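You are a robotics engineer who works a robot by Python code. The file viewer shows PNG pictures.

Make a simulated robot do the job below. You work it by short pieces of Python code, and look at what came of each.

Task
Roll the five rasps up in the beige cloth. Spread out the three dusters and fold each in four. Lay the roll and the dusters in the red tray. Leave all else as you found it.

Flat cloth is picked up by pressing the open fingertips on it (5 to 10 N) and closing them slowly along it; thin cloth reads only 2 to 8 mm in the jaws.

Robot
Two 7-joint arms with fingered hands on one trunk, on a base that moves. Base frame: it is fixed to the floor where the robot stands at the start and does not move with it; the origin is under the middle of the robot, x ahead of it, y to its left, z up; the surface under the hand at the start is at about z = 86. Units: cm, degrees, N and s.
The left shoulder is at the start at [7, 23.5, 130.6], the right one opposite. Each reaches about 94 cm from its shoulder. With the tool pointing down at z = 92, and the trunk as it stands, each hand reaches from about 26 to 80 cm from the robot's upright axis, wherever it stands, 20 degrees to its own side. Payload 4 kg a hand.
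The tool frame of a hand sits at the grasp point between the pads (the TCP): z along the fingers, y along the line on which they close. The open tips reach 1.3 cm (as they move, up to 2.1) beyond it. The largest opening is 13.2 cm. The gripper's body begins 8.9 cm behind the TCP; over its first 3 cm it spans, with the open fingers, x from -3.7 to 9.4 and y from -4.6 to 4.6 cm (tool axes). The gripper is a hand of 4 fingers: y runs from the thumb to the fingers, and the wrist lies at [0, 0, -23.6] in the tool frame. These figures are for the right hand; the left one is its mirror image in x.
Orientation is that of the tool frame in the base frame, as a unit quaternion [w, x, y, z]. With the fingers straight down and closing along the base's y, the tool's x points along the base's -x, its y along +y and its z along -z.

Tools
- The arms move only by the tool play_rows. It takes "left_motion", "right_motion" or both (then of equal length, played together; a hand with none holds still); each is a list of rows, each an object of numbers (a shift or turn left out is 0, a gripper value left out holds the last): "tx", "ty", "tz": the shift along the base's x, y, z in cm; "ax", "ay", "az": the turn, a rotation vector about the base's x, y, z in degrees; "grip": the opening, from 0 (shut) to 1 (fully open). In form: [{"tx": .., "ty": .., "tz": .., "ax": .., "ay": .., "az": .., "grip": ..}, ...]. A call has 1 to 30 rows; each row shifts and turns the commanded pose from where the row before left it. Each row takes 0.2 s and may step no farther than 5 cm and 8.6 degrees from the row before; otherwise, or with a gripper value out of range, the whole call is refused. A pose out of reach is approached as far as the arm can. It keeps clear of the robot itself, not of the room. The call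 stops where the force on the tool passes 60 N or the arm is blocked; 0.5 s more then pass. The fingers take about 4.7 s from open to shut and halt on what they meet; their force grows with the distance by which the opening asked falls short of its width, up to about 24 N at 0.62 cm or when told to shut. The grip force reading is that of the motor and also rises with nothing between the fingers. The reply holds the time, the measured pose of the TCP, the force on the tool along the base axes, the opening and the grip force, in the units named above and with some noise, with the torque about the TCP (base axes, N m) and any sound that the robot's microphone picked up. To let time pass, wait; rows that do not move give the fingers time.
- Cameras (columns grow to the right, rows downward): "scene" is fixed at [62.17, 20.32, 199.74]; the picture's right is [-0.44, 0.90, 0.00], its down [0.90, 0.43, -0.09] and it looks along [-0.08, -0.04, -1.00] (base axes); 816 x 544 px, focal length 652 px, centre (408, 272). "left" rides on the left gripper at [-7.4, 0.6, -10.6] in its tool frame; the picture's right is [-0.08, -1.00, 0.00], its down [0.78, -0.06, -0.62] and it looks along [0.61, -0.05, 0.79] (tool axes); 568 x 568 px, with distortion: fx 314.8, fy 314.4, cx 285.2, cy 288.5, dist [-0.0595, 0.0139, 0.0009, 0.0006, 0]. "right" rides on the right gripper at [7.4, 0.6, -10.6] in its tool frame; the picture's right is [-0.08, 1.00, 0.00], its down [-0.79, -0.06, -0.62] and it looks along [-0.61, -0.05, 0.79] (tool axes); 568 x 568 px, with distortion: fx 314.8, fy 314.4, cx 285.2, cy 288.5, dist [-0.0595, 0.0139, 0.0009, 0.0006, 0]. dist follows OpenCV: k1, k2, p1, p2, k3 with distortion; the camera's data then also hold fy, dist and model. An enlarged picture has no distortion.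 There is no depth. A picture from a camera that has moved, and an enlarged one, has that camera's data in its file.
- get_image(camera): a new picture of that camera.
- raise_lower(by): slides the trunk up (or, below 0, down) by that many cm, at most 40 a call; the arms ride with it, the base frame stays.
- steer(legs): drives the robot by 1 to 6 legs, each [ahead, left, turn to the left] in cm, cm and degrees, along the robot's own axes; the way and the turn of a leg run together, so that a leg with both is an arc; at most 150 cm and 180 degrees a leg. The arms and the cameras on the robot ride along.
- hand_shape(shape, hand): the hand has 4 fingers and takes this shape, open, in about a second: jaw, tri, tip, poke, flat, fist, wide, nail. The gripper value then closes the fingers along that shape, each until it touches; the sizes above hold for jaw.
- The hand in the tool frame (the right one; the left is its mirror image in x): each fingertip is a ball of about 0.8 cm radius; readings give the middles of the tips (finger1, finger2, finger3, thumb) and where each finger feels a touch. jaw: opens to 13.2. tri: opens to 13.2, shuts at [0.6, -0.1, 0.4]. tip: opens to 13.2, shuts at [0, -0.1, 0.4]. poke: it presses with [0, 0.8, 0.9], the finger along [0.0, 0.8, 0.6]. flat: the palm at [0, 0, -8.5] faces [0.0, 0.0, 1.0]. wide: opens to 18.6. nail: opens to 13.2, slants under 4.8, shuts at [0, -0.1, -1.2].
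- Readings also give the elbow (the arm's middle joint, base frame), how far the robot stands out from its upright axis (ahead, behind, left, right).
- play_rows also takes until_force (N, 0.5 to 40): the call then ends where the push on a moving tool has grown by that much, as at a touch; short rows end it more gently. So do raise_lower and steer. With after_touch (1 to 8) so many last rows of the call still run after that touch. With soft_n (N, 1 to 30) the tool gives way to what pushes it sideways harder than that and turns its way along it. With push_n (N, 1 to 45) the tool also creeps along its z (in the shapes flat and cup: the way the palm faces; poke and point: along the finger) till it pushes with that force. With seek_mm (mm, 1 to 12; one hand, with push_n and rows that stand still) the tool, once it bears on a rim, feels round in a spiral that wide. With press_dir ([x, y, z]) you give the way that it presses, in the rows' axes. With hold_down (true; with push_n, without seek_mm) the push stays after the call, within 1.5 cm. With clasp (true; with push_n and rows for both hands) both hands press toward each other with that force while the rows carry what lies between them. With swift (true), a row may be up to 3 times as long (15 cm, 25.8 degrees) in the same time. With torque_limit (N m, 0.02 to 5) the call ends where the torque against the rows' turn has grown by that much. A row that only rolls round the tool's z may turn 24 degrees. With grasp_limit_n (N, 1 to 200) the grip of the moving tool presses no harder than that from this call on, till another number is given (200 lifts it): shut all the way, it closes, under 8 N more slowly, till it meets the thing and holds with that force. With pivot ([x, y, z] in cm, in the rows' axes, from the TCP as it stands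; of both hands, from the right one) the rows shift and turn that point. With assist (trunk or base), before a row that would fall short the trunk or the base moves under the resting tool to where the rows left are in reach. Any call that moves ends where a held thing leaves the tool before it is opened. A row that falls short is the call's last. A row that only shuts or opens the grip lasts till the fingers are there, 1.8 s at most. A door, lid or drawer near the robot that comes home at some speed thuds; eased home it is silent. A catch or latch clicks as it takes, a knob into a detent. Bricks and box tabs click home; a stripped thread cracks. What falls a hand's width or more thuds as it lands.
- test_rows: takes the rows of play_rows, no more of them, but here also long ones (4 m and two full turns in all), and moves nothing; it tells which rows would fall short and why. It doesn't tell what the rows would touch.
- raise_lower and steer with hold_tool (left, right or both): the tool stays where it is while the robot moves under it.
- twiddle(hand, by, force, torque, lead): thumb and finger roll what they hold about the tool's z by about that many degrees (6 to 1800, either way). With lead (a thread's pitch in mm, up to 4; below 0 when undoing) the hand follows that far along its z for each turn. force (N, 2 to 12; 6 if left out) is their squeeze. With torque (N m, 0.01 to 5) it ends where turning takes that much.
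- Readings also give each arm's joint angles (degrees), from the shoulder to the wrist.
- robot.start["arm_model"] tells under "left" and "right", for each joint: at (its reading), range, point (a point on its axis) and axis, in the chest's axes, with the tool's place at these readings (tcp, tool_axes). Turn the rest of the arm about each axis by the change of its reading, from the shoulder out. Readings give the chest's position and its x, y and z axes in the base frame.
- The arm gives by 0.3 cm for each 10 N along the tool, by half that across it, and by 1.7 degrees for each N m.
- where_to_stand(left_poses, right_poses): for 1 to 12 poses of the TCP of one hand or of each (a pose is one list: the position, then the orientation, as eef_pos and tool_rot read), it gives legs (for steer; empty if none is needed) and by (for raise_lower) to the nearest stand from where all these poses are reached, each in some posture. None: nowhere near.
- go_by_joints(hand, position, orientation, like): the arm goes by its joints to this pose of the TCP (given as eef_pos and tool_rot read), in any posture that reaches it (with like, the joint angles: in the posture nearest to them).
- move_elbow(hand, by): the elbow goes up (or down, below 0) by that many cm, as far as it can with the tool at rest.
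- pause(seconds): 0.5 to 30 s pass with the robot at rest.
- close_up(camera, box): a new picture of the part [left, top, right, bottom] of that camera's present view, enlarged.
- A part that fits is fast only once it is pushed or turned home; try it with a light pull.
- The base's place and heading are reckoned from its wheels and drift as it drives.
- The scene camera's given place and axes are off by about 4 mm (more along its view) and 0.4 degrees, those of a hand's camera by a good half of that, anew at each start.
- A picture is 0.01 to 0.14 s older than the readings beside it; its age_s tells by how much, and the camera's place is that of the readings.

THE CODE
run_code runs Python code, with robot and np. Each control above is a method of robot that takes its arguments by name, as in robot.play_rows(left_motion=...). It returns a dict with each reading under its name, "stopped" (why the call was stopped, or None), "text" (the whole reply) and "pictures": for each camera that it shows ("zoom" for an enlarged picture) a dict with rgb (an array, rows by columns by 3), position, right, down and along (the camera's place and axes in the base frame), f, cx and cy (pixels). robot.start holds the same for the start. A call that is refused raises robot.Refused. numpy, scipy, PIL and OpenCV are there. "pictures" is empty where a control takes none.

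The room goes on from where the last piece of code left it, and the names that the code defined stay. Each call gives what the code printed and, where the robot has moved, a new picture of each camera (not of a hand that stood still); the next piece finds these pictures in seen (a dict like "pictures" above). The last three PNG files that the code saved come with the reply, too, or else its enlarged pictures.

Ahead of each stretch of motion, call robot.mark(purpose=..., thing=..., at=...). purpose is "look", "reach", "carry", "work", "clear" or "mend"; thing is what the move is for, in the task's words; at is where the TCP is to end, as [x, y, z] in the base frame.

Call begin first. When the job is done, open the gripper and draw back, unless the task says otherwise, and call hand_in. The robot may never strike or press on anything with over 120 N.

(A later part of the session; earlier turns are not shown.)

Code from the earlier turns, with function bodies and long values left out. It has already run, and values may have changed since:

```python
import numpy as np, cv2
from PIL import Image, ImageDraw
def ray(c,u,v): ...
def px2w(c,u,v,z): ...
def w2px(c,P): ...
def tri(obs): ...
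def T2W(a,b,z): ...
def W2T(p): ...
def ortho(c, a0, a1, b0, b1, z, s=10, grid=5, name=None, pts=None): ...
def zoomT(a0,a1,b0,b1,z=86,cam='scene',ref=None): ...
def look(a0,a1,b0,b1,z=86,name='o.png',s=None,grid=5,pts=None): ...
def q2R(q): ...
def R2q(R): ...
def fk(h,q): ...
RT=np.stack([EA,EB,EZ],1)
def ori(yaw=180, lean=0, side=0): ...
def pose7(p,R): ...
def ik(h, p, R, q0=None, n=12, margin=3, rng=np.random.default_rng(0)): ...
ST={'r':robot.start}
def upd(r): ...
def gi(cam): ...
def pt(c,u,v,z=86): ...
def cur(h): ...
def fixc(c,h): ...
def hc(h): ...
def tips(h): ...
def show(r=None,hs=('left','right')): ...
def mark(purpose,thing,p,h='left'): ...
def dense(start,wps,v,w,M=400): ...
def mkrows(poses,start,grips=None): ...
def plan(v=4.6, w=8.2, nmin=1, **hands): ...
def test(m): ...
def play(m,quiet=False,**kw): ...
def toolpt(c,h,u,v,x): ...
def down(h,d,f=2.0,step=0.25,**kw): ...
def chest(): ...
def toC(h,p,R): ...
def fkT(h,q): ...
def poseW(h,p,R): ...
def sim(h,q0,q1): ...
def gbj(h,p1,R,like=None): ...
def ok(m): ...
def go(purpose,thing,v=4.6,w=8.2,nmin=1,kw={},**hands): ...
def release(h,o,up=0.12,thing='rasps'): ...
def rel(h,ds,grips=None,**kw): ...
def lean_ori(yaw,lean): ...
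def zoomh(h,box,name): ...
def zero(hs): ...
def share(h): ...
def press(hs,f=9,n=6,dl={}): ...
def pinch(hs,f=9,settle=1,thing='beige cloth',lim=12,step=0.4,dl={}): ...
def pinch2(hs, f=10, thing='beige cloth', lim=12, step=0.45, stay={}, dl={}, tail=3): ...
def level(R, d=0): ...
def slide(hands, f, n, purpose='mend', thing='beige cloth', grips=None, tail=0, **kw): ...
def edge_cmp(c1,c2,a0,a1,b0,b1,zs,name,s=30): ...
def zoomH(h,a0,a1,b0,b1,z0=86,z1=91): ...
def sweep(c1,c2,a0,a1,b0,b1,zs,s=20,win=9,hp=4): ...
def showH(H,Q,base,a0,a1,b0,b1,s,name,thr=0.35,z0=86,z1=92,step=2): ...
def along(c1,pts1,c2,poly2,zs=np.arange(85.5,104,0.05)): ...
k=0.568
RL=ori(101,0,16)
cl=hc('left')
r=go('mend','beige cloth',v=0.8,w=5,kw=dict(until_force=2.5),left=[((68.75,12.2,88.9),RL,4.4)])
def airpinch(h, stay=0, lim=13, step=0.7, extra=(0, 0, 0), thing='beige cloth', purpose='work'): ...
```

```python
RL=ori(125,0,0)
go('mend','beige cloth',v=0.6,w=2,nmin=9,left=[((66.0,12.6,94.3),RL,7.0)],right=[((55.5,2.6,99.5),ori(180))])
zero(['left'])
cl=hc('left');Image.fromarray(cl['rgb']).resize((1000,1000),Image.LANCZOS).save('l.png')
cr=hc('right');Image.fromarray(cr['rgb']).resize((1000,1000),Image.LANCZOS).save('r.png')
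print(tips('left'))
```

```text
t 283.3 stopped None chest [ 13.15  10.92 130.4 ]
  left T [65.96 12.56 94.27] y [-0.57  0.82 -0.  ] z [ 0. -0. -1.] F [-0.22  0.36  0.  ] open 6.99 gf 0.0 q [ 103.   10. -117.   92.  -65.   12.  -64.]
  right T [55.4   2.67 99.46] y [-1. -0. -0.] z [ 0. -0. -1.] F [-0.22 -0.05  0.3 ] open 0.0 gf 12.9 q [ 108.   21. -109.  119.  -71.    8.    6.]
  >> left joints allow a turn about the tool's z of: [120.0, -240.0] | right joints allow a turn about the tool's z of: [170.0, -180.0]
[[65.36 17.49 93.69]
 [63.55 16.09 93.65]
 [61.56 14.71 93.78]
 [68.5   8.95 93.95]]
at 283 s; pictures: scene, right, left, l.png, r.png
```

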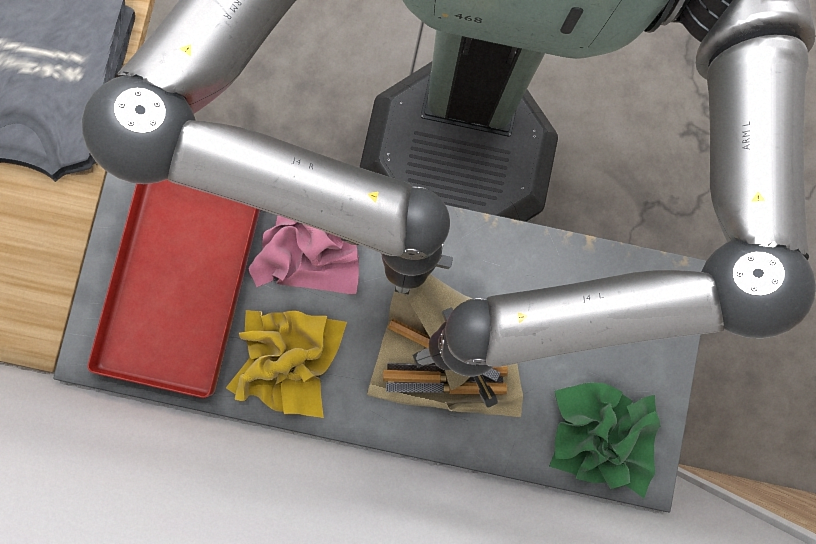

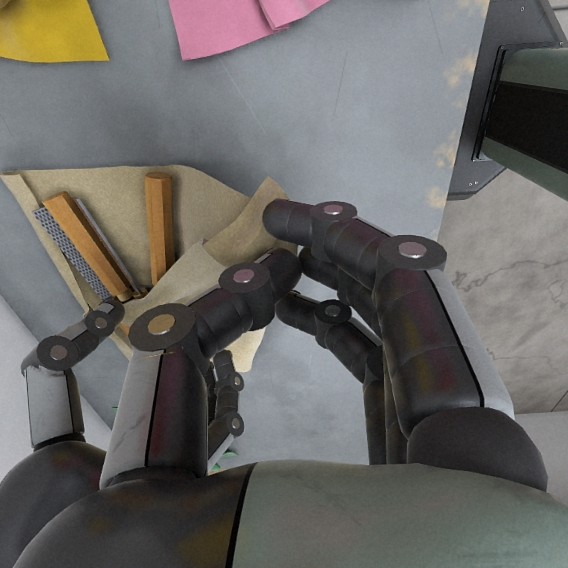

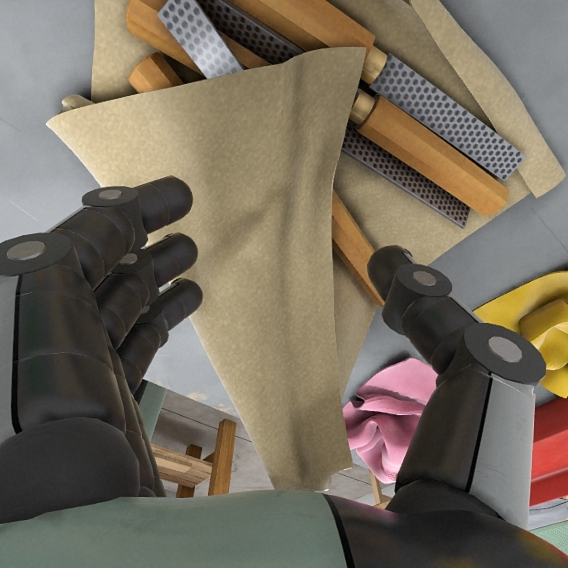

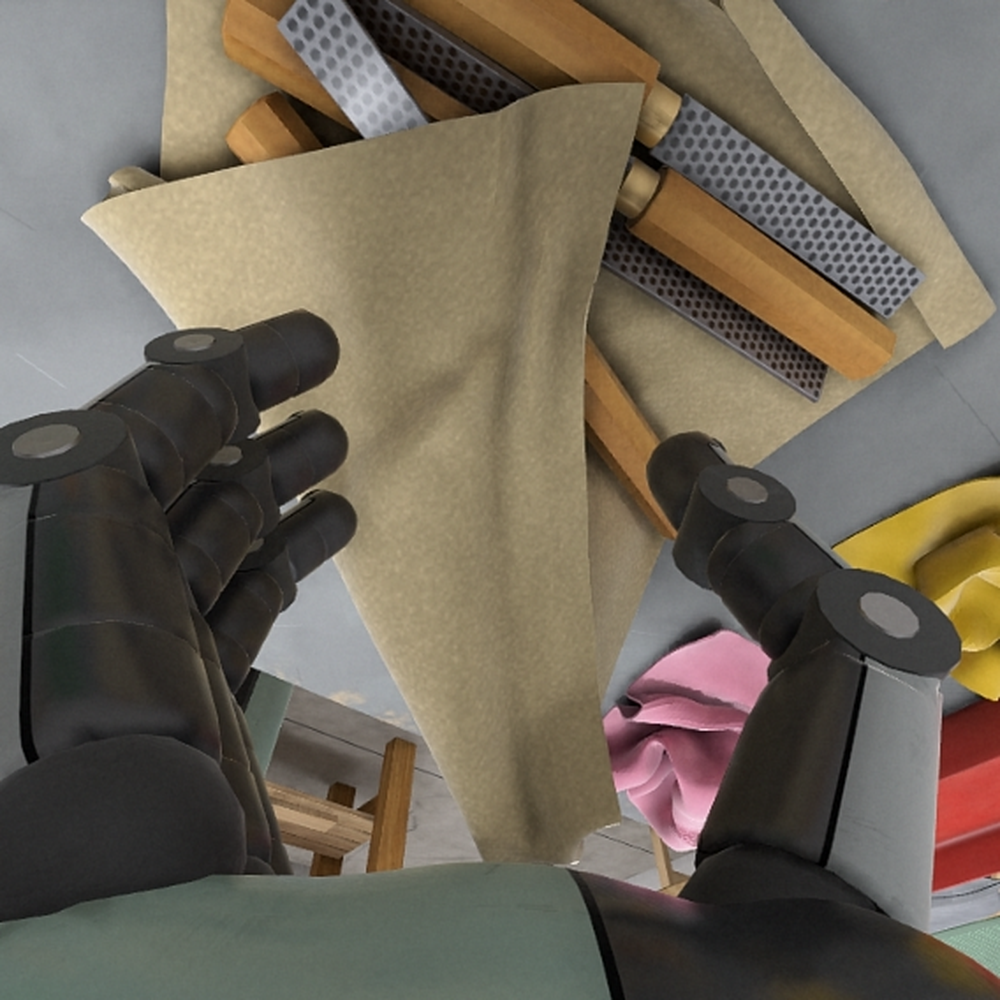

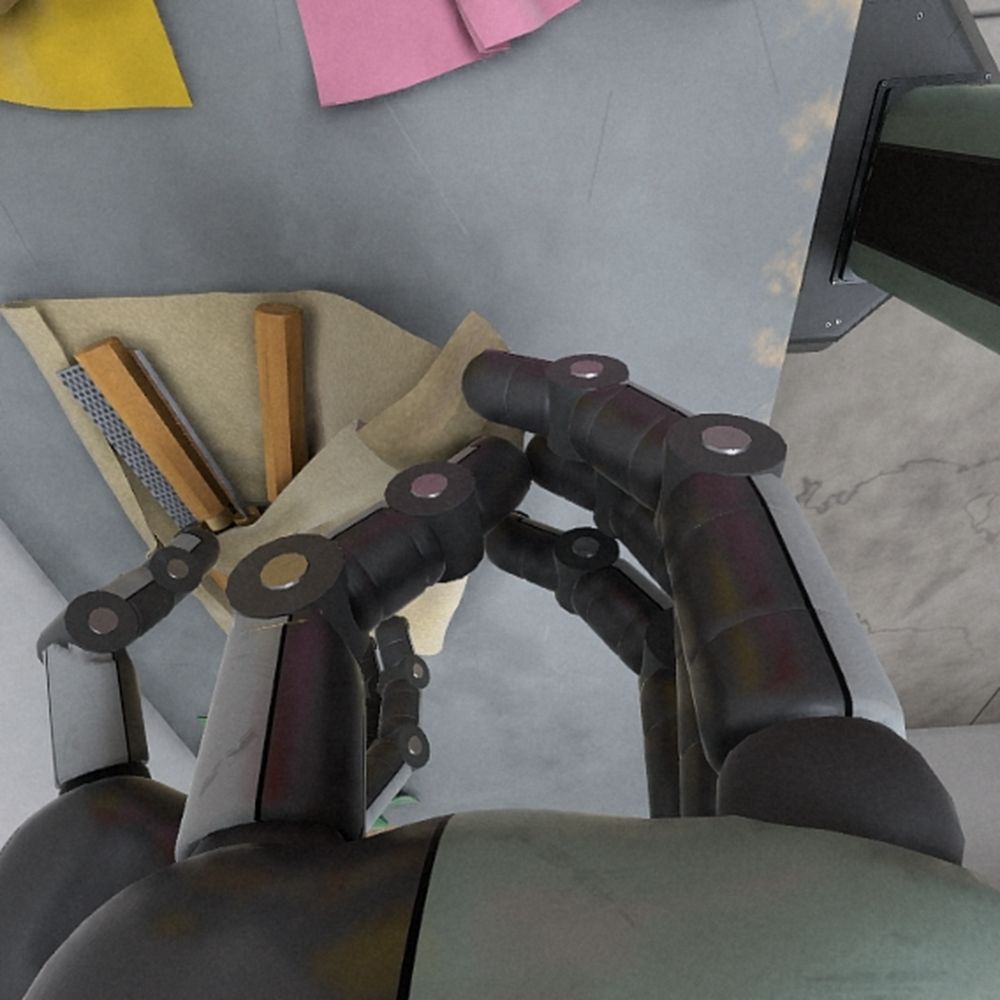

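```python
along(cl,np.array([(625,170),(600,260),(587,330),(584,400),(586,470),(590,560),(600,680)])*k,cr,np.array([(215,545),(250,522),(275,497),(305,460),(335,437),(360,423)])*k)
print('C axis');along(cl,np.array([(595,375),(630,440),(660,500)])*k,cr,np.array([(278,315),(281,400),(285,480),(287,520)])*k)
print('left fold');along(cl,np.array([(82,215),(180,330),(340,570),(400,680)])*k,cr,np.array([(440,652),(455,610),(467,575),(500,480)])*k)
```

```text
[355.  97.] [72.36 13.53 87.95] 4.3
[341. 148.] [70.35 12.56 88.55] 0.1
[333. 187.] [68.71 11.5  88.75] 0.1
[332. 227.] [67.12 10.13 89.15] 0.1
[333. 267.] [65.52  8.56 89.75] 0.1
[335. 318.] [63.5   6.57 91.05] 0.1
[341. 386.] [61.31  4.36 93.7 ] 0.3
C axis
[338. 213.] [67.24  9.17 86.15] 0.1
[358. 250.] [66.31  6.42 86.6 ] 0.1
[375. 284.] [65.34  3.72 87.15] 0.0
left fold
[ 47. 122.] [61.42 25.1  86.8 ] 0.1
[102. 187.] [60.05 21.31 87.2 ] 0.1
[193. 324.] [57.71 12.96 91.1 ] 0.2
[227. 386.] [56.95  9.58 93.65] 0.2
at 283 s; pictures: none, as the robot has not moved
```

```python
r=go('mend','beige cloth',v=1.2,w=5,kw=dict(until_force=2.5),left=[((64.9,11.0,89.8),ori(128,0,0),6.4)])
print(tips('left'))
if not r['stopped']:
    airpinch('left',stay=0,step=0.55,purpose='mend',lim=10)
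zoomh('left',[150,130,430,410],'l.png')
```

```text
t 285.7 stopped None chest [ 13.13  10.89 130.43]
  left T [64.92 10.99 89.83] y [-0.61  0.79  0.  ] z [-0. -0. -1.] F [-0.1   0.02 -0.2 ] open 6.31 gf 0.0 q [  98.    7. -118.   89.  -63.    8.  -61.]
  >> left joints allow a turn about the tool's z of: [130.0, -240.0]
[[64.3  15.51 89.31]
 [62.46 14.13 89.22]
 [60.7  12.74 89.23]
 [67.41  7.79 89.42]]
t 289.7 stopped None chest [ 13.12  10.9  130.43]
  left T [64.89 11.03 89.85] y [-0.62  0.79  0.  ] z [-0.01  0.   -1.  ] F [-0.39  0.09 -0.3 ] open 0.85 gf 10.3 q [  98.    7. -118.   89.  -63.    8.  -61.]
  >> left_mean force: [-0.31, 0.08, -0.24] | right_mean force: [-0.21, -0.14, 0.32] | left joints allow a turn about the tool's z of: [130.0, -240.0]
[[-2.32, 0.88, 0.39], [-0.04, 0.97, 0.41], [2.33, 0.9, 0.32], [-0.03, -0.69, 0.0]]
at 290 s; pictures: scene, left, l.png
```

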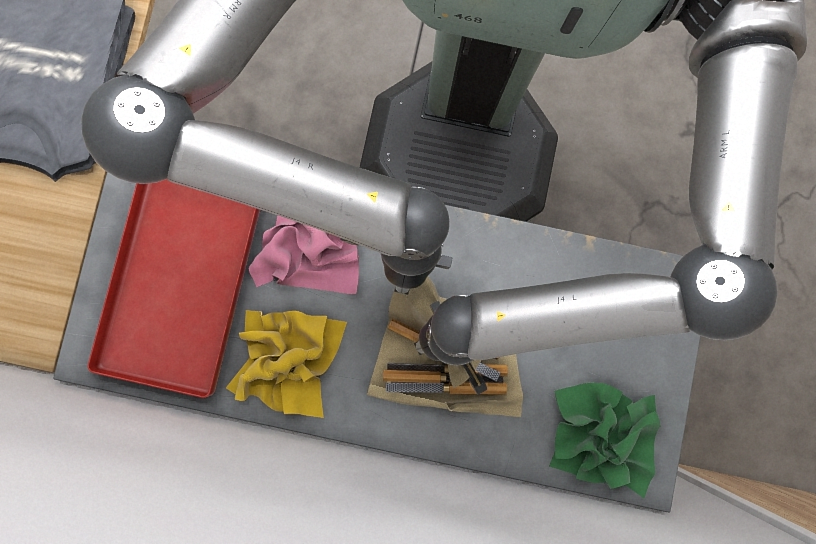

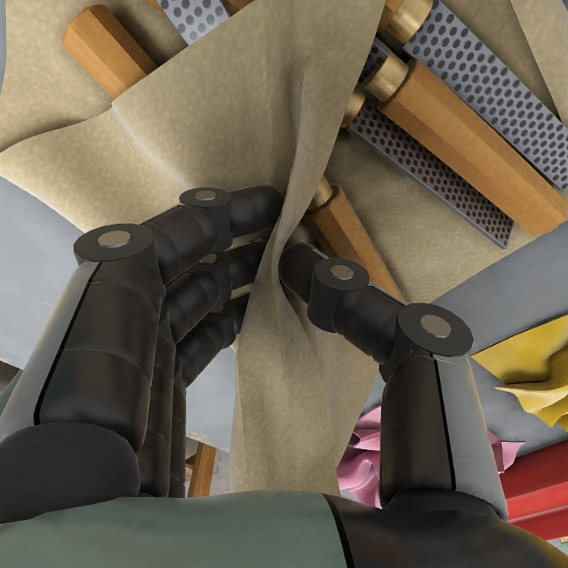

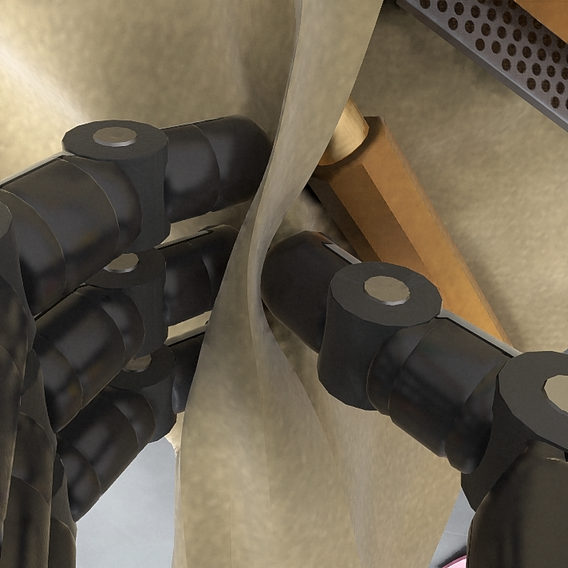

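```python
go('mend','beige cloth',v=2.2,w=7,left=[((61,15.5,95.5),ori(145)),((54,20.5,96),ori(172)),((48.5,21.0,93.5),ori(180)),((47.8,18.6,90.0),ori(180))],right=[((54.8,3.8,97.5),ori(180)),((53,5.8,95),ori(180)),((51.5,6,92.5),ori(180)),((51,3.8,90),ori(180))])
c,_=look(40,82,-8,36,z=87,name='o.png')
```

```text
t 293.3 stopped None chest [ 13.09  10.93 130.48]
  left T [47.79 18.64 89.95] y [-1.  0.  0.] z [-0.  0. -1.] F [-0.14 -0.17  0.  ] open 0.42 gf 9.5 q [  96.   22. -117.  129.  -67.  -10.   12.]
  right T [50.99  3.89 90.  ] y [-1.  0.  0.] z [-0.  0. -1.] F [-0.29 -0.34  0.8 ] open 0.0 gf 13.1 q [  97.   17. -116.  120.  -66.   -5.   10.]
  >> left joints allow a turn about the tool's z of: [190.0, -160.0] | right joints allow a turn about the tool's z of: [160.0, -190.0]
at 293 s; pictures: scene, right, left, o.png
```

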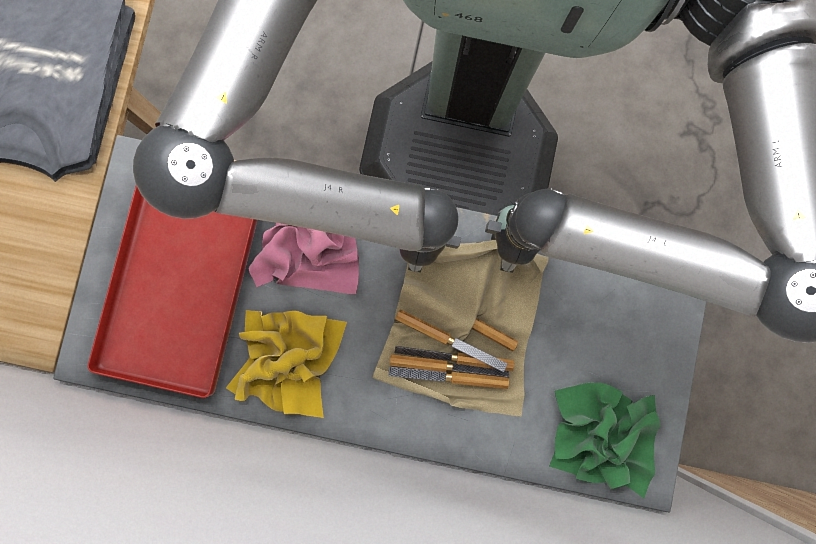

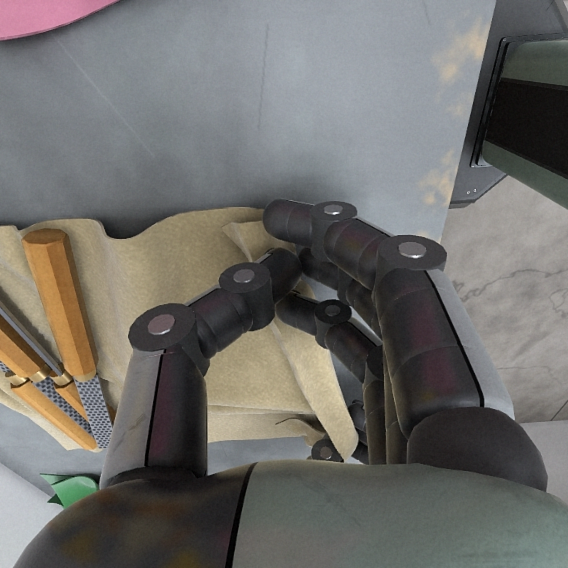

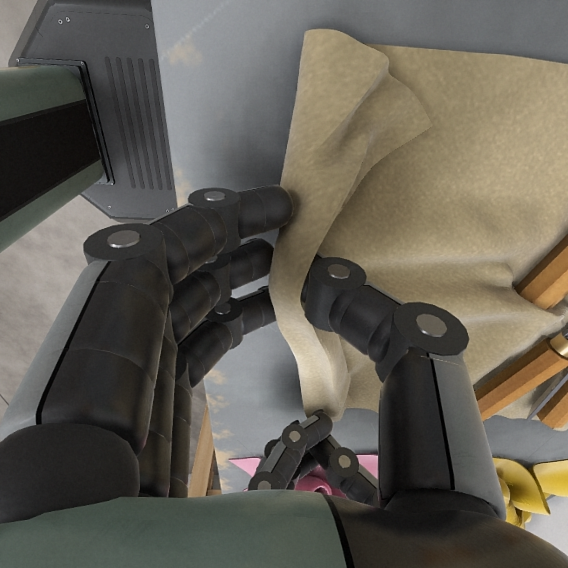

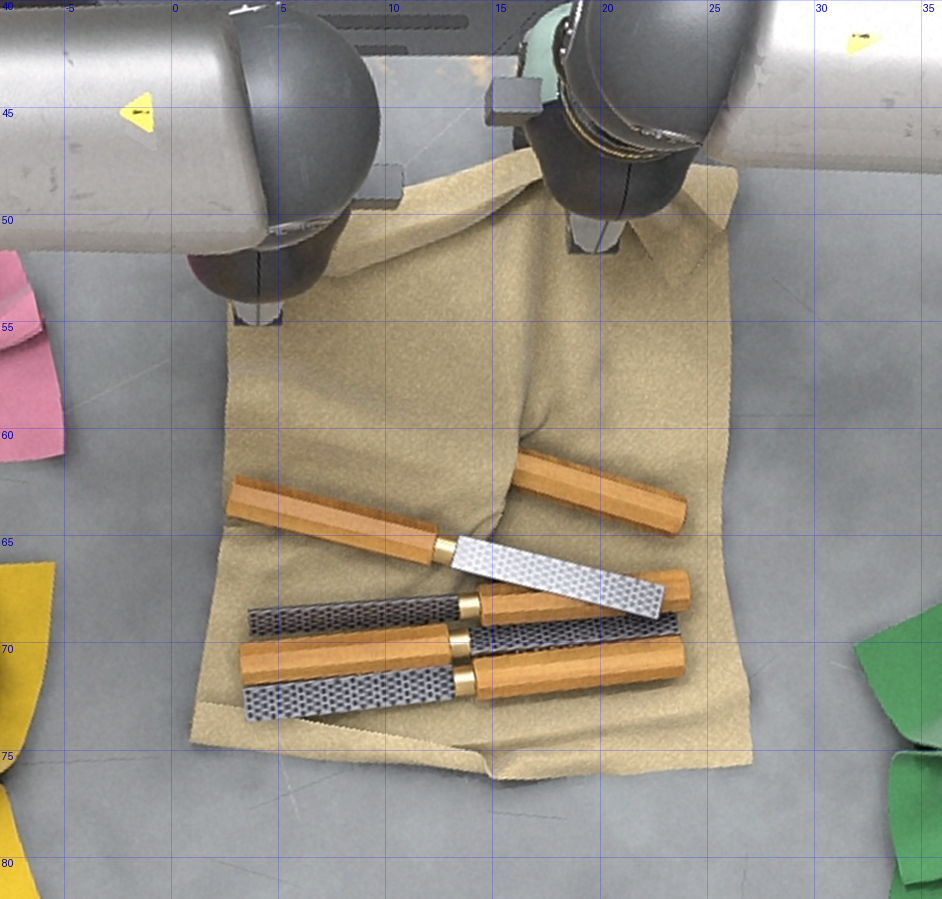

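```python
mark('mend','beige cloth',[46.5,19.2,88.6],'left')
r=rel('left',[[-0.4,0.2,-0.7],[-0.4,0.2,-0.7],[-0.3,0.1,0],[-0.2,0,0],[0,0,0.3],[0,0,0.8]],[None,None,3.0,3.0,3.0,3.0])
go('mend','rasp',v=2.5,w=6,left=[((48.5,19.5,93.5),ori(178),3.2),((58,20,95.0),ori(168),3.2),((63.0,20.0,94.5),ori(163),3.2)])
c,_=look(40,82,-8,36,z=87,name='o.png')
cl=hc('left');a=ortho(cl,52,74,6,30,87.2,s=40,grid=1,name='l.png',pts=list(tips('left')))
```

```text
t 295.0 stopped None chest [ 13.07  10.94 130.48]
  left T [46.43 19.11 89.72] y [-1.  0.  0.] z [-0. -0. -1.] F [-0.41 -0.   -0.1 ] open 3.04 gf 0.0 q [  96.   23. -117.  131.  -67.  -12.   14.]
  >> left joints allow a turn about the tool's z of: [190.0, -160.0]
t 298.0 stopped None chest [ 13.11  10.94 130.47]
  left T [63.07 19.9  94.46] y [-0.96  0.29 -0.01] z [ 0.01  0.   -1.  ] F [-0.61  0.04 -0.2 ] open 3.21 gf 0.0 q [ 104.   23. -117.  105.  -66.    6.  -27.]
  >> left joints allow a turn about the tool's z of: [150.0, -200.0]
at 298 s; pictures: scene, left, o.png, l.png
```

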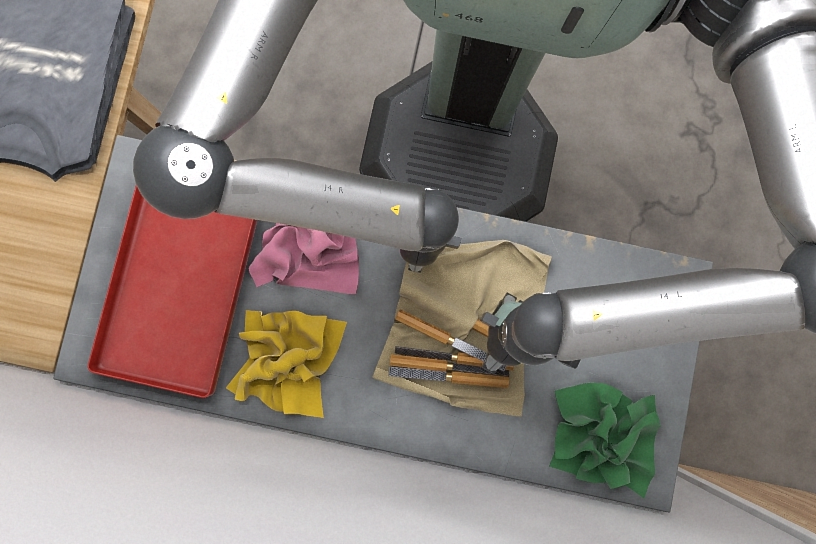

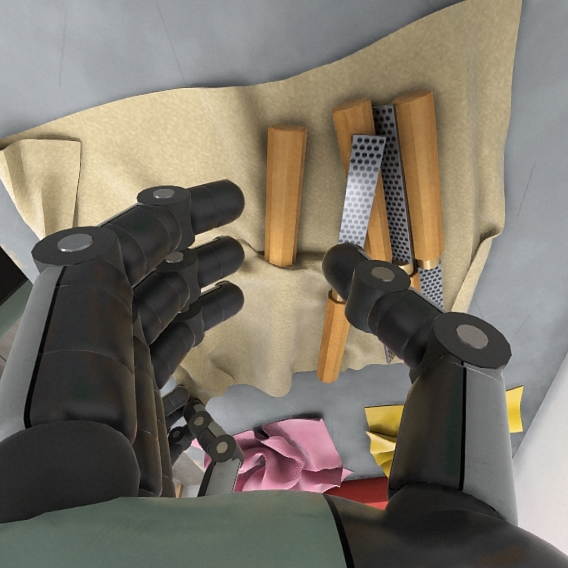

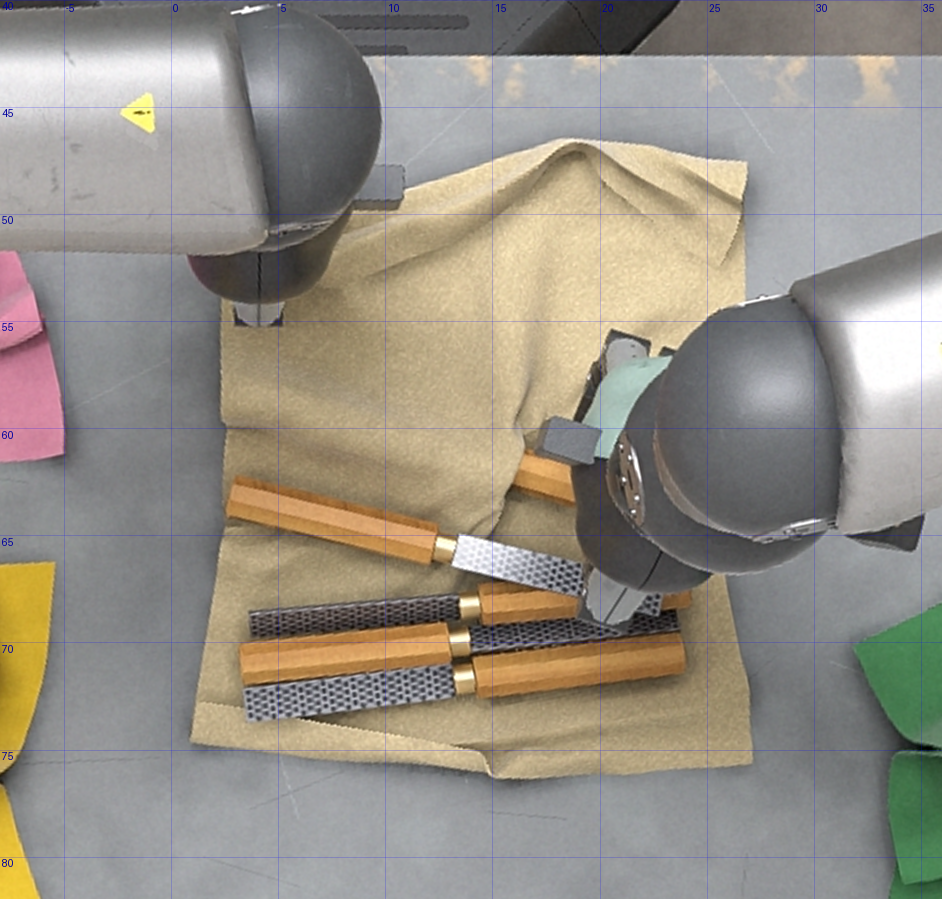

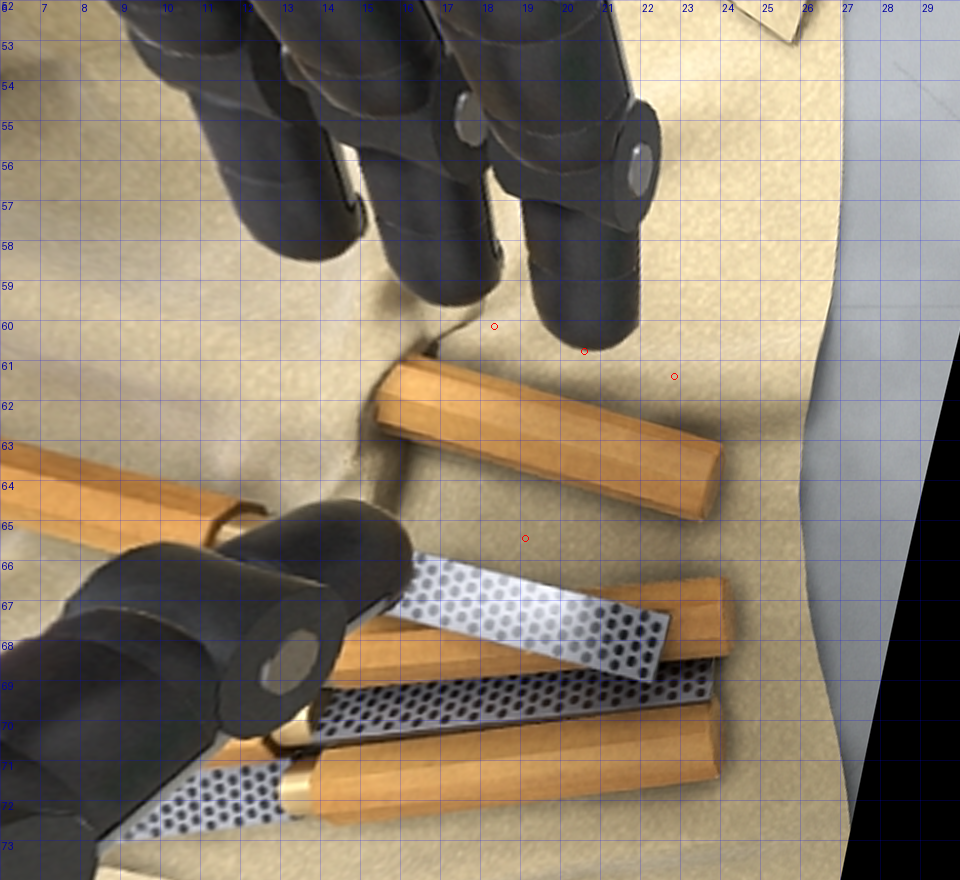

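```python
p,R=cur('left')
def tool_pt(c,h,u,v,x):
    p,R=cur(h);o,d=ray(c,u,v);o=R.T@(W2T(o)-p);d=R.T@(RT.T@d);return o+d*(x-o[0])/d[0]
print('thumb DIP',tool_pt(cl,'left',383,277,-1.0),'thumb MP',tool_pt(cl,'left',461,333,-1.15),'f1 DIP',tool_pt(cl,'left',161,194,-3.2),'f1 PIP',tool_pt(cl,'left',73,243,-3.3))
print(ST['r']['left_fingertips'])
cs=zoomT(58,76,0,28,87.5)
print(tri([(cl,352,134),(cs,*w2px(cs,np.array([T2W(67.45,22.95,87)]))[0])]) if 0 else '')
```

```text
thumb DIP [-1.   -3.43 -1.42] thumb MP [-1.15 -5.04 -4.22] f1 DIP [-3.2   4.34 -0.64] f1 PIP [-3.3   5.35 -4.11]
[[-2.35, 2.45, 0.49], [0.0, 2.39, 0.54], [2.34, 2.32, 0.55], [0.03, -2.5, 0.28]]
at 298 s; pictures: 496_zoom.png
```

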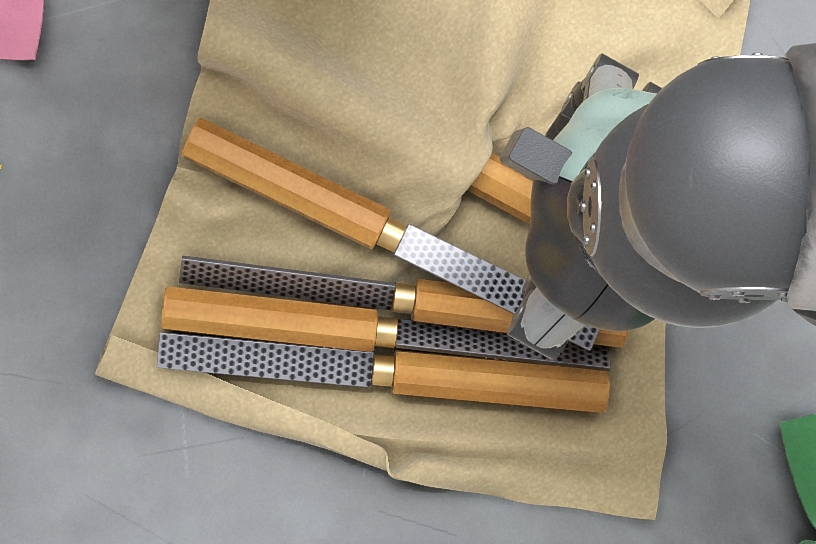

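```python
zero(['left'])
RL=ori(164,2)
r=go('mend','rasp',v=1.5,w=5,kw=dict(until_force=2.5),left=[((63.15,20.9,90.0),RL,2.35),((63.2,20.9,87.6),RL,2.35)])
print(tips('left'))
cl=hc('left');Image.fromarray(cl['rgb']).resize((1000,1000),Image.LANCZOS).save('l.png')
```

```text
t 301.3 stopped None chest [ 13.12  10.95 130.47]
  left T [63.18 21.   87.55] y [-0.96  0.28 -0.03] z [ 0.03 -0.   -1.  ] F [-0.32 -0.03 -0.1 ] open 2.31 gf 0.1 q [  96.   23. -120.  101.  -61.   -1.  -29.]
  >> left joints allow a turn about the tool's z of: [150.0, -210.0]
[[61.95 23.78 86.89]
 [61.25 21.57 86.98]
 [60.62 19.36 87.07]
 [65.31 20.41 87.21]]
at 301 s; pictures: scene, left, l.png
```

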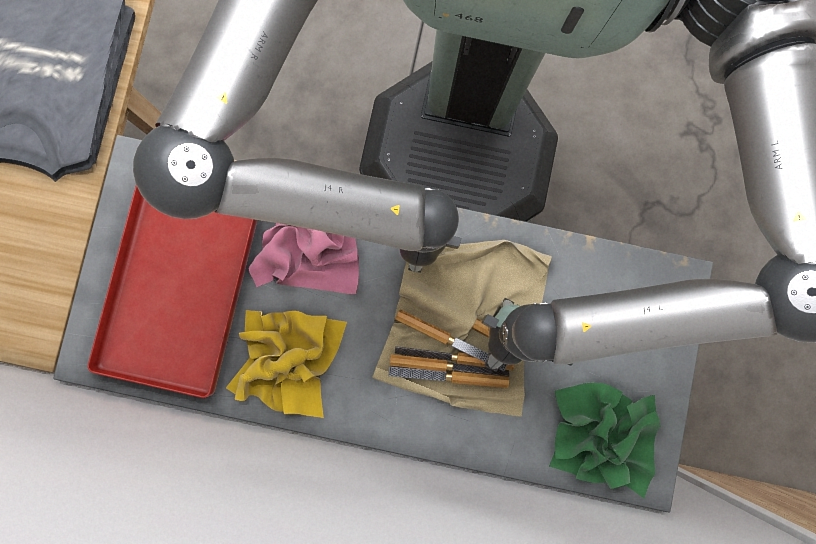

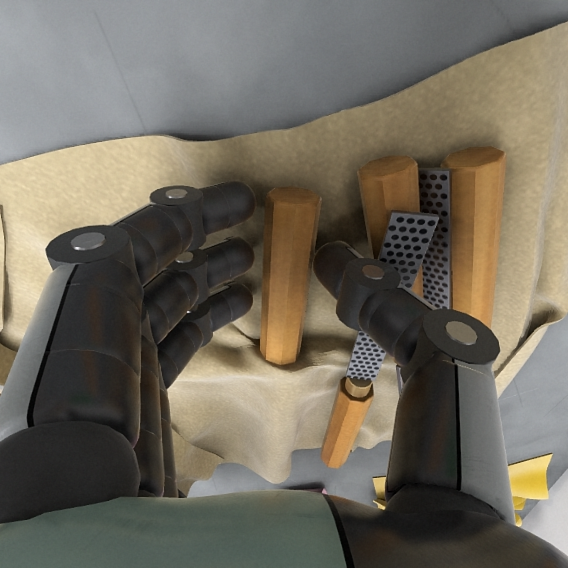

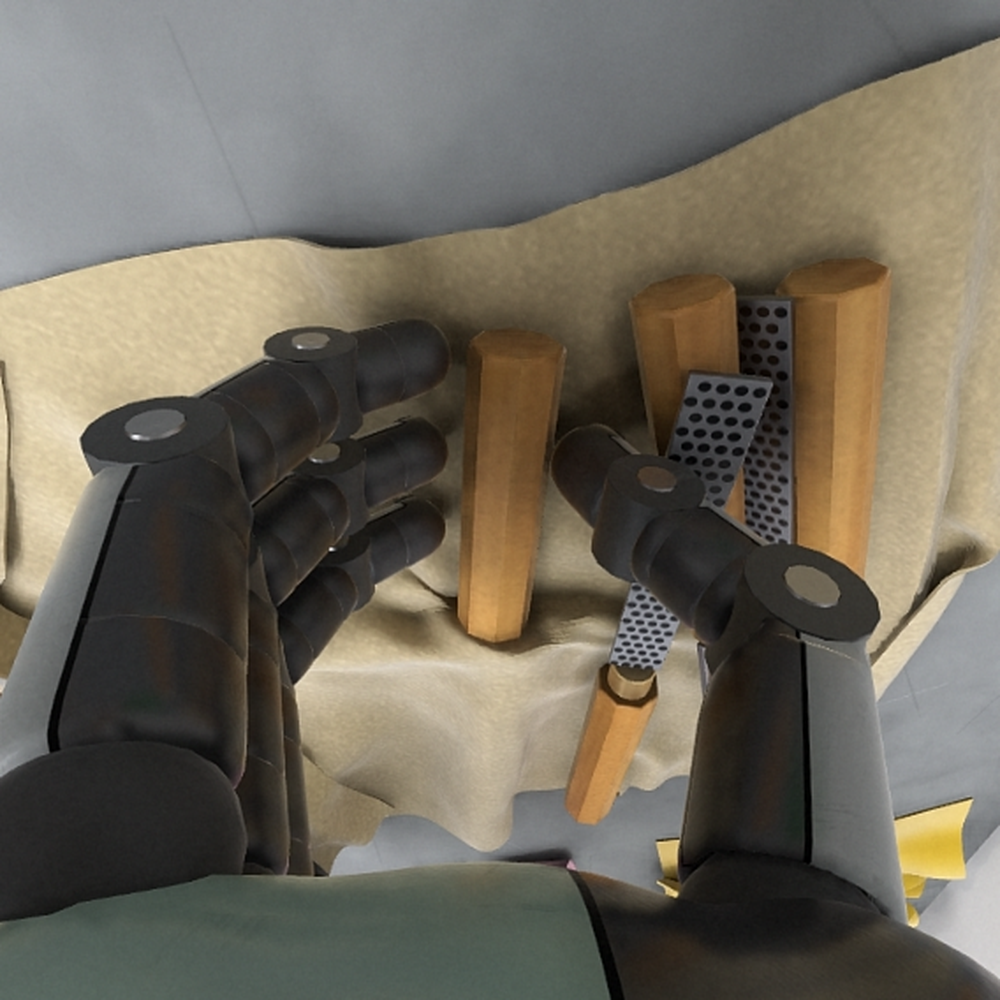

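```python
mark('mend','rasp',cur('left')[0],'left')
r=rel('left',[[-0.12,0,-0.08],[0,0,0],[0,0,0]],[0,0,0],grasp_limit_n=16)
ux=np.array([0.276,0.961,0])
mark('mend','rasp',cur('left')[0]+ux*4+[0,0,0.8],'left')
r=rel('left',[[0,0,0.35]]+[list(ux*0.5+[0,0,0.06])]*8,until_force=6)
print(ST['r']['right_force'])
c,_=look(40,82,-8,36,z=87,name='o.png')
```

```text
t 302.4 stopped None chest [ 13.12  10.95 130.47]
  left T [63.06 20.96 87.44] y [-0.96  0.28 -0.03] z [ 0.03 -0.   -1.  ] F [-0.9 -0.3  0.5] open 1.46 gf 0.1 q [  96.   23. -120.  101.  -61.   -1.  -29.]
  >> left_mean force: [-0.14, -0.33, 0.18] | left_touch: [-, -, -, [0.09, -1.74, 0.23]] | right_mean force: [-0.18, -0.02, 0.72] | left joints allow a turn about the tool's z of: [150.0, -210.0]
t 304.8 stopped None chest [ 13.12  10.99 129.99]
  left T [64.18 24.8  88.3 ] y [-0.96  0.27 -0.03] z [ 0.03  0.   -1.  ] F [-0.7  -0.76 -0.8 ] open 0.15 gf 16.3 q [ 100.   28. -123.  103.  -60.    0.  -33.]
  >> left_touch: [-, -, [2.38, -0.36, -0.72], -] | left joints allow a turn about the tool's z of: [150.0, -210.0]
[0.1, -0.3, 0.6]
at 305 s; pictures: scene, left, o.png
```

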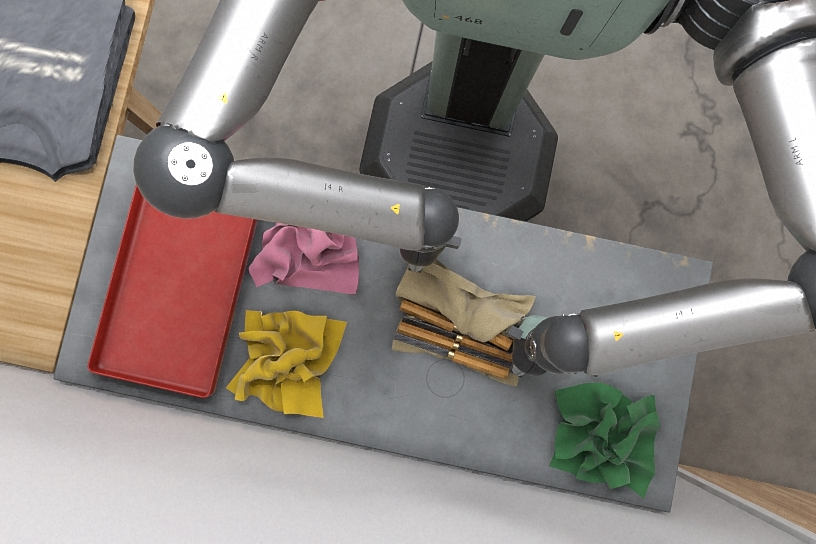

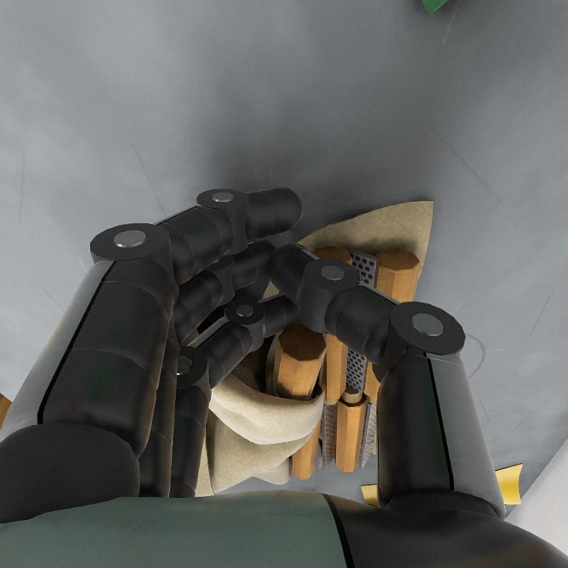

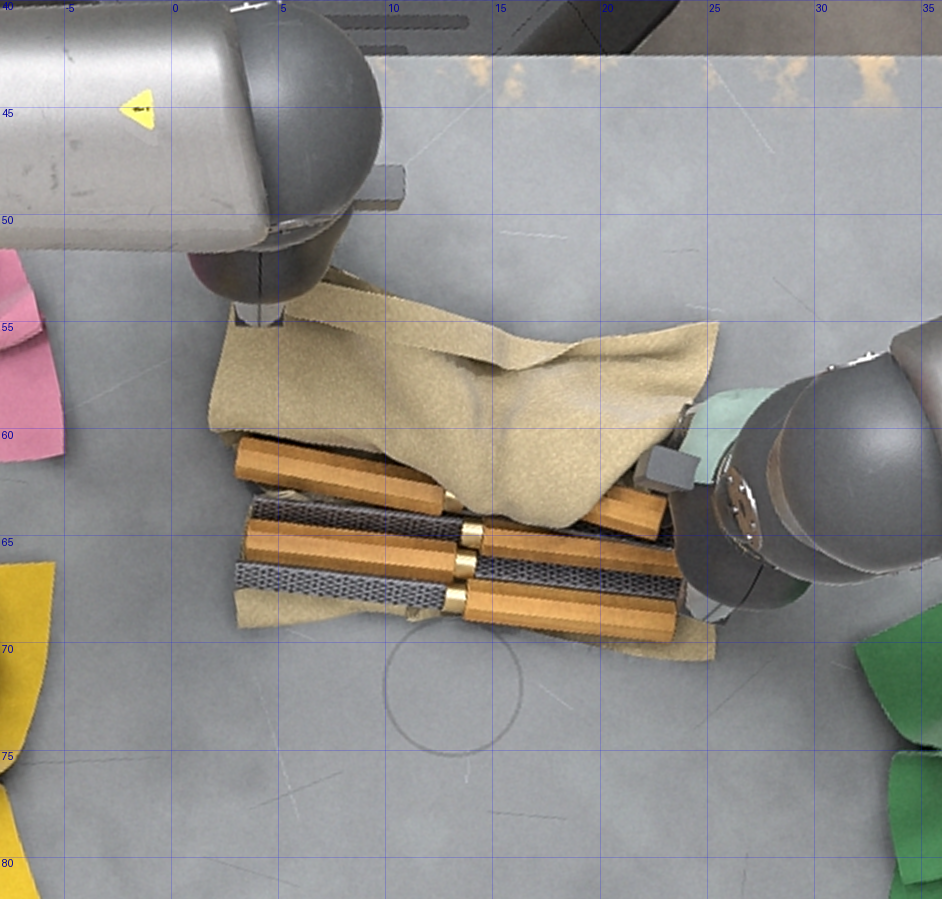

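```python
c,_=look(48,74,-2,30,z=88,name='o.png')
z=zoomh('left',[150,190,450,500],'l.png')
cr=hc('right');Image.fromarray(cr['rgb']).resize((1000,1000),Image.LANCZOS).save('r.png')
print(ST['r']['text'])
```

```text
time_s: 304.8
left_eef_pos: [55.53, 40.44, 88.3]
left_tool_rot: [0.014, -0.694, 0.72, -0.008]
left_force: [-0.5, -0.9, -0.8]
left_wrist_torque: [0.12, -0.03, 0.0]
left_opening: 0.15
left_grasp_force: 16.3
left_shape: jaw
left_fingertips: [[-2.35, 0.31, 0.23], [0.0, 0.96, 0.39], [2.3, -0.37, 0.22], [0.05, -0.34, -0.17]]
left_touch: [-, -, [2.38, -0.36, -0.72], -]
left_joint angles: [99.6, 27.7, -122.9, 102.8, -59.9, 0.2, -32.8]
left_elbow: [38.41, 59.1, 133.61]
right_eef_pos: [48.03, 17.61, 90.39]
right_tool_rot: [0.0, 0.785, -0.619, -0.002]
right_force: [0.1, -0.3, 0.6]
right_wrist_torque: [0.1, -0.05, -0.01]
right_opening: 0.0
right_grasp_force: 12.6
right_shape: jaw
right_fingertips: [[2.34, -0.11, 0.22], [0.01, 1.11, 0.64], [-2.26, -0.01, 0.2], [-0.03, -0.44, 0.14]]
right_joint angles: [98.0, 17.0, -115.1, 120.1, -66.2, -4.5, 10.8]
right_elbow: [56.8, -6.7, 133.4]
left joints allow a turn about the tool's z of: [150.0, -210.0]
trunk travel left (down, up): [-78.4, 15.6]
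robot x, y, heading: [9.81, 13.62, 13.6]
stands out: [57.0, 29.0, 46.0, 38.0]
chest position: [10.17, 13.77, 129.99]
chest axes: [[0.9709, 0.2396, -0.0039], [-0.2396, 0.9709, -0.0005], [0.0037, 0.0014, 1.0]]
at 305 s; pictures: o.png, l.png, r.png
```

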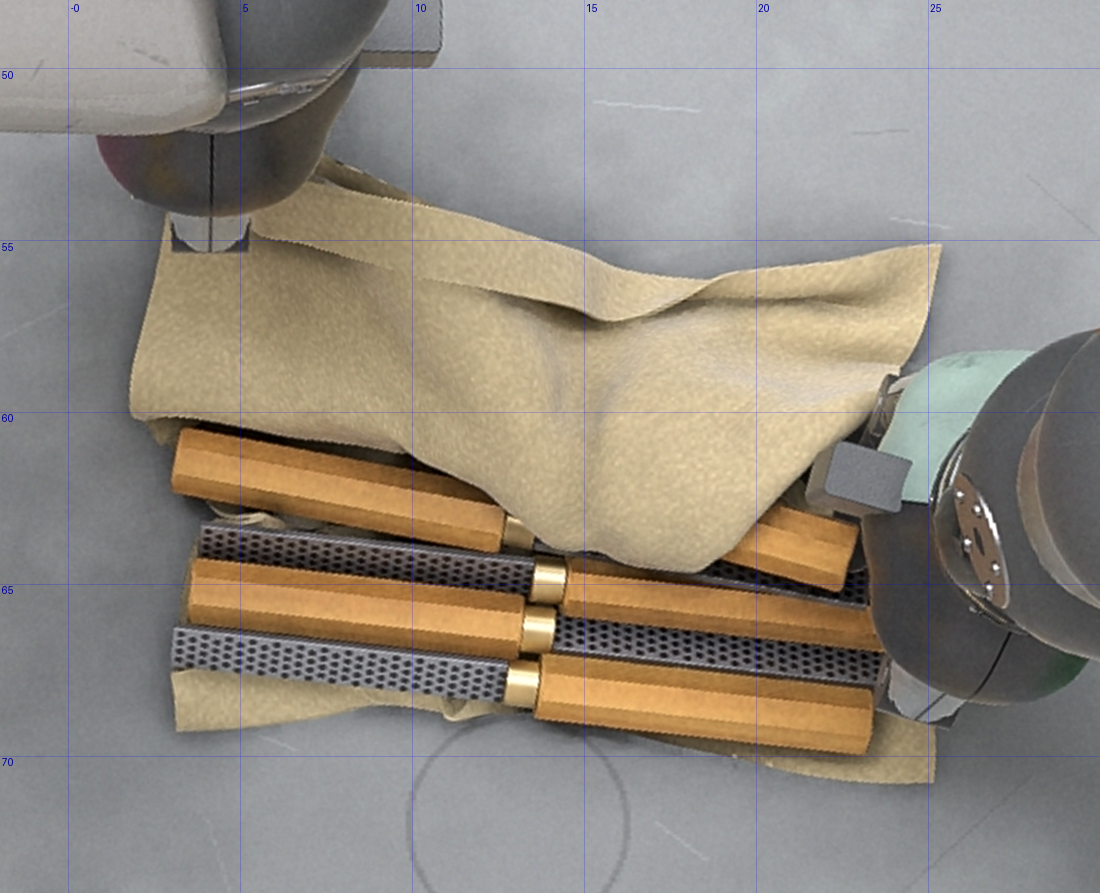

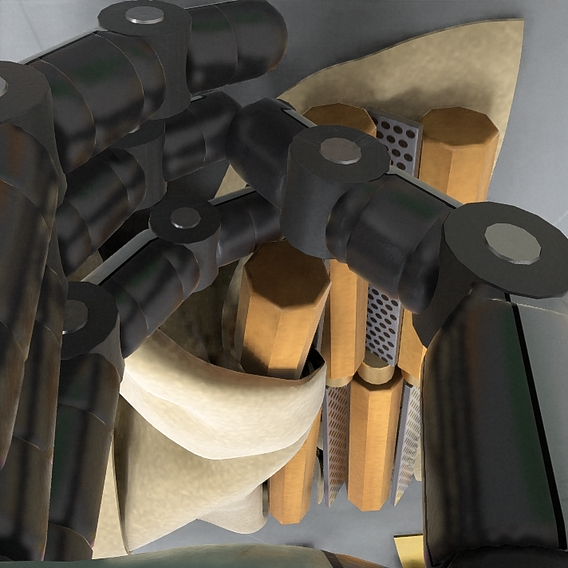

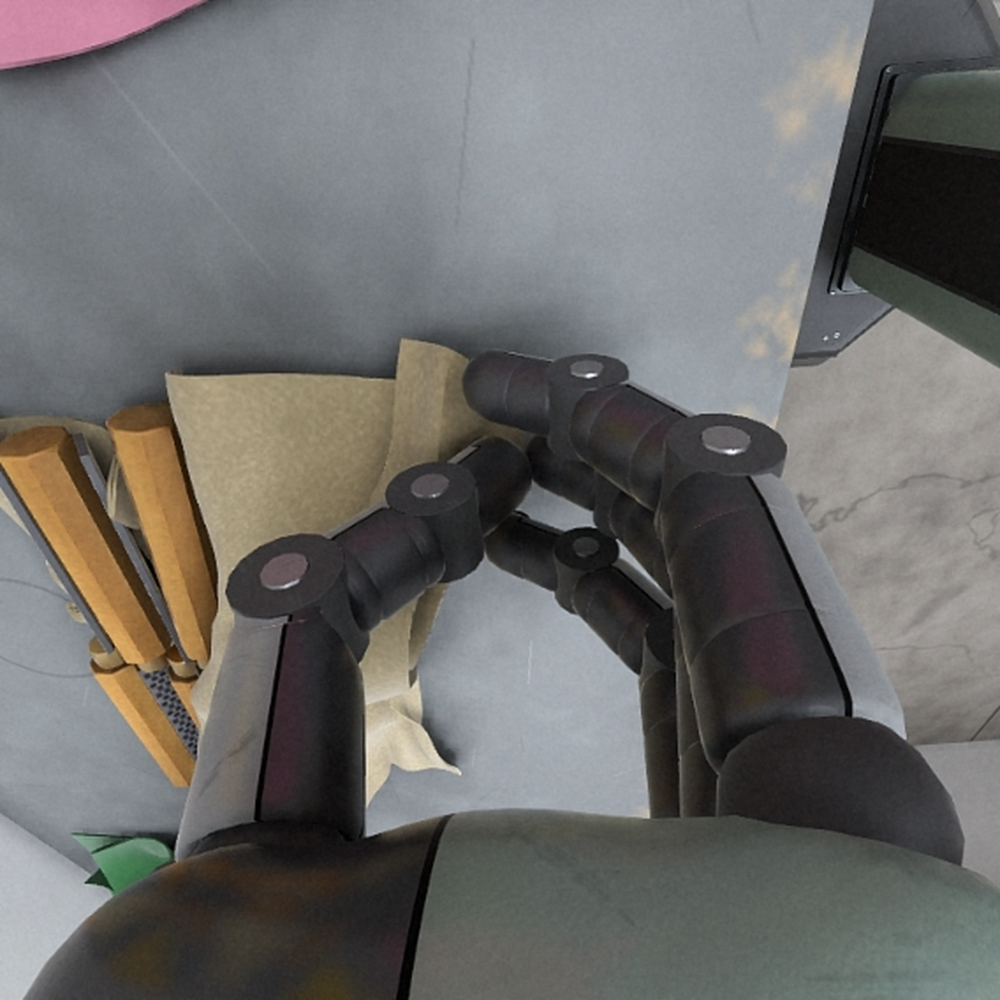

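```python
cs=zoomT(58,72,14,28,88.5);Image.fromarray(cs['rgb']).resize((1224,816),Image.LANCZOS).save('o.png')
zl=zoomh('left',[240,220,440,420],'l.png');Image.fromarray(zl['rgb']).resize((1136,1136),Image.LANCZOS).save('l.png')
```

```text
at 305 s; pictures: o.png, l.png
```

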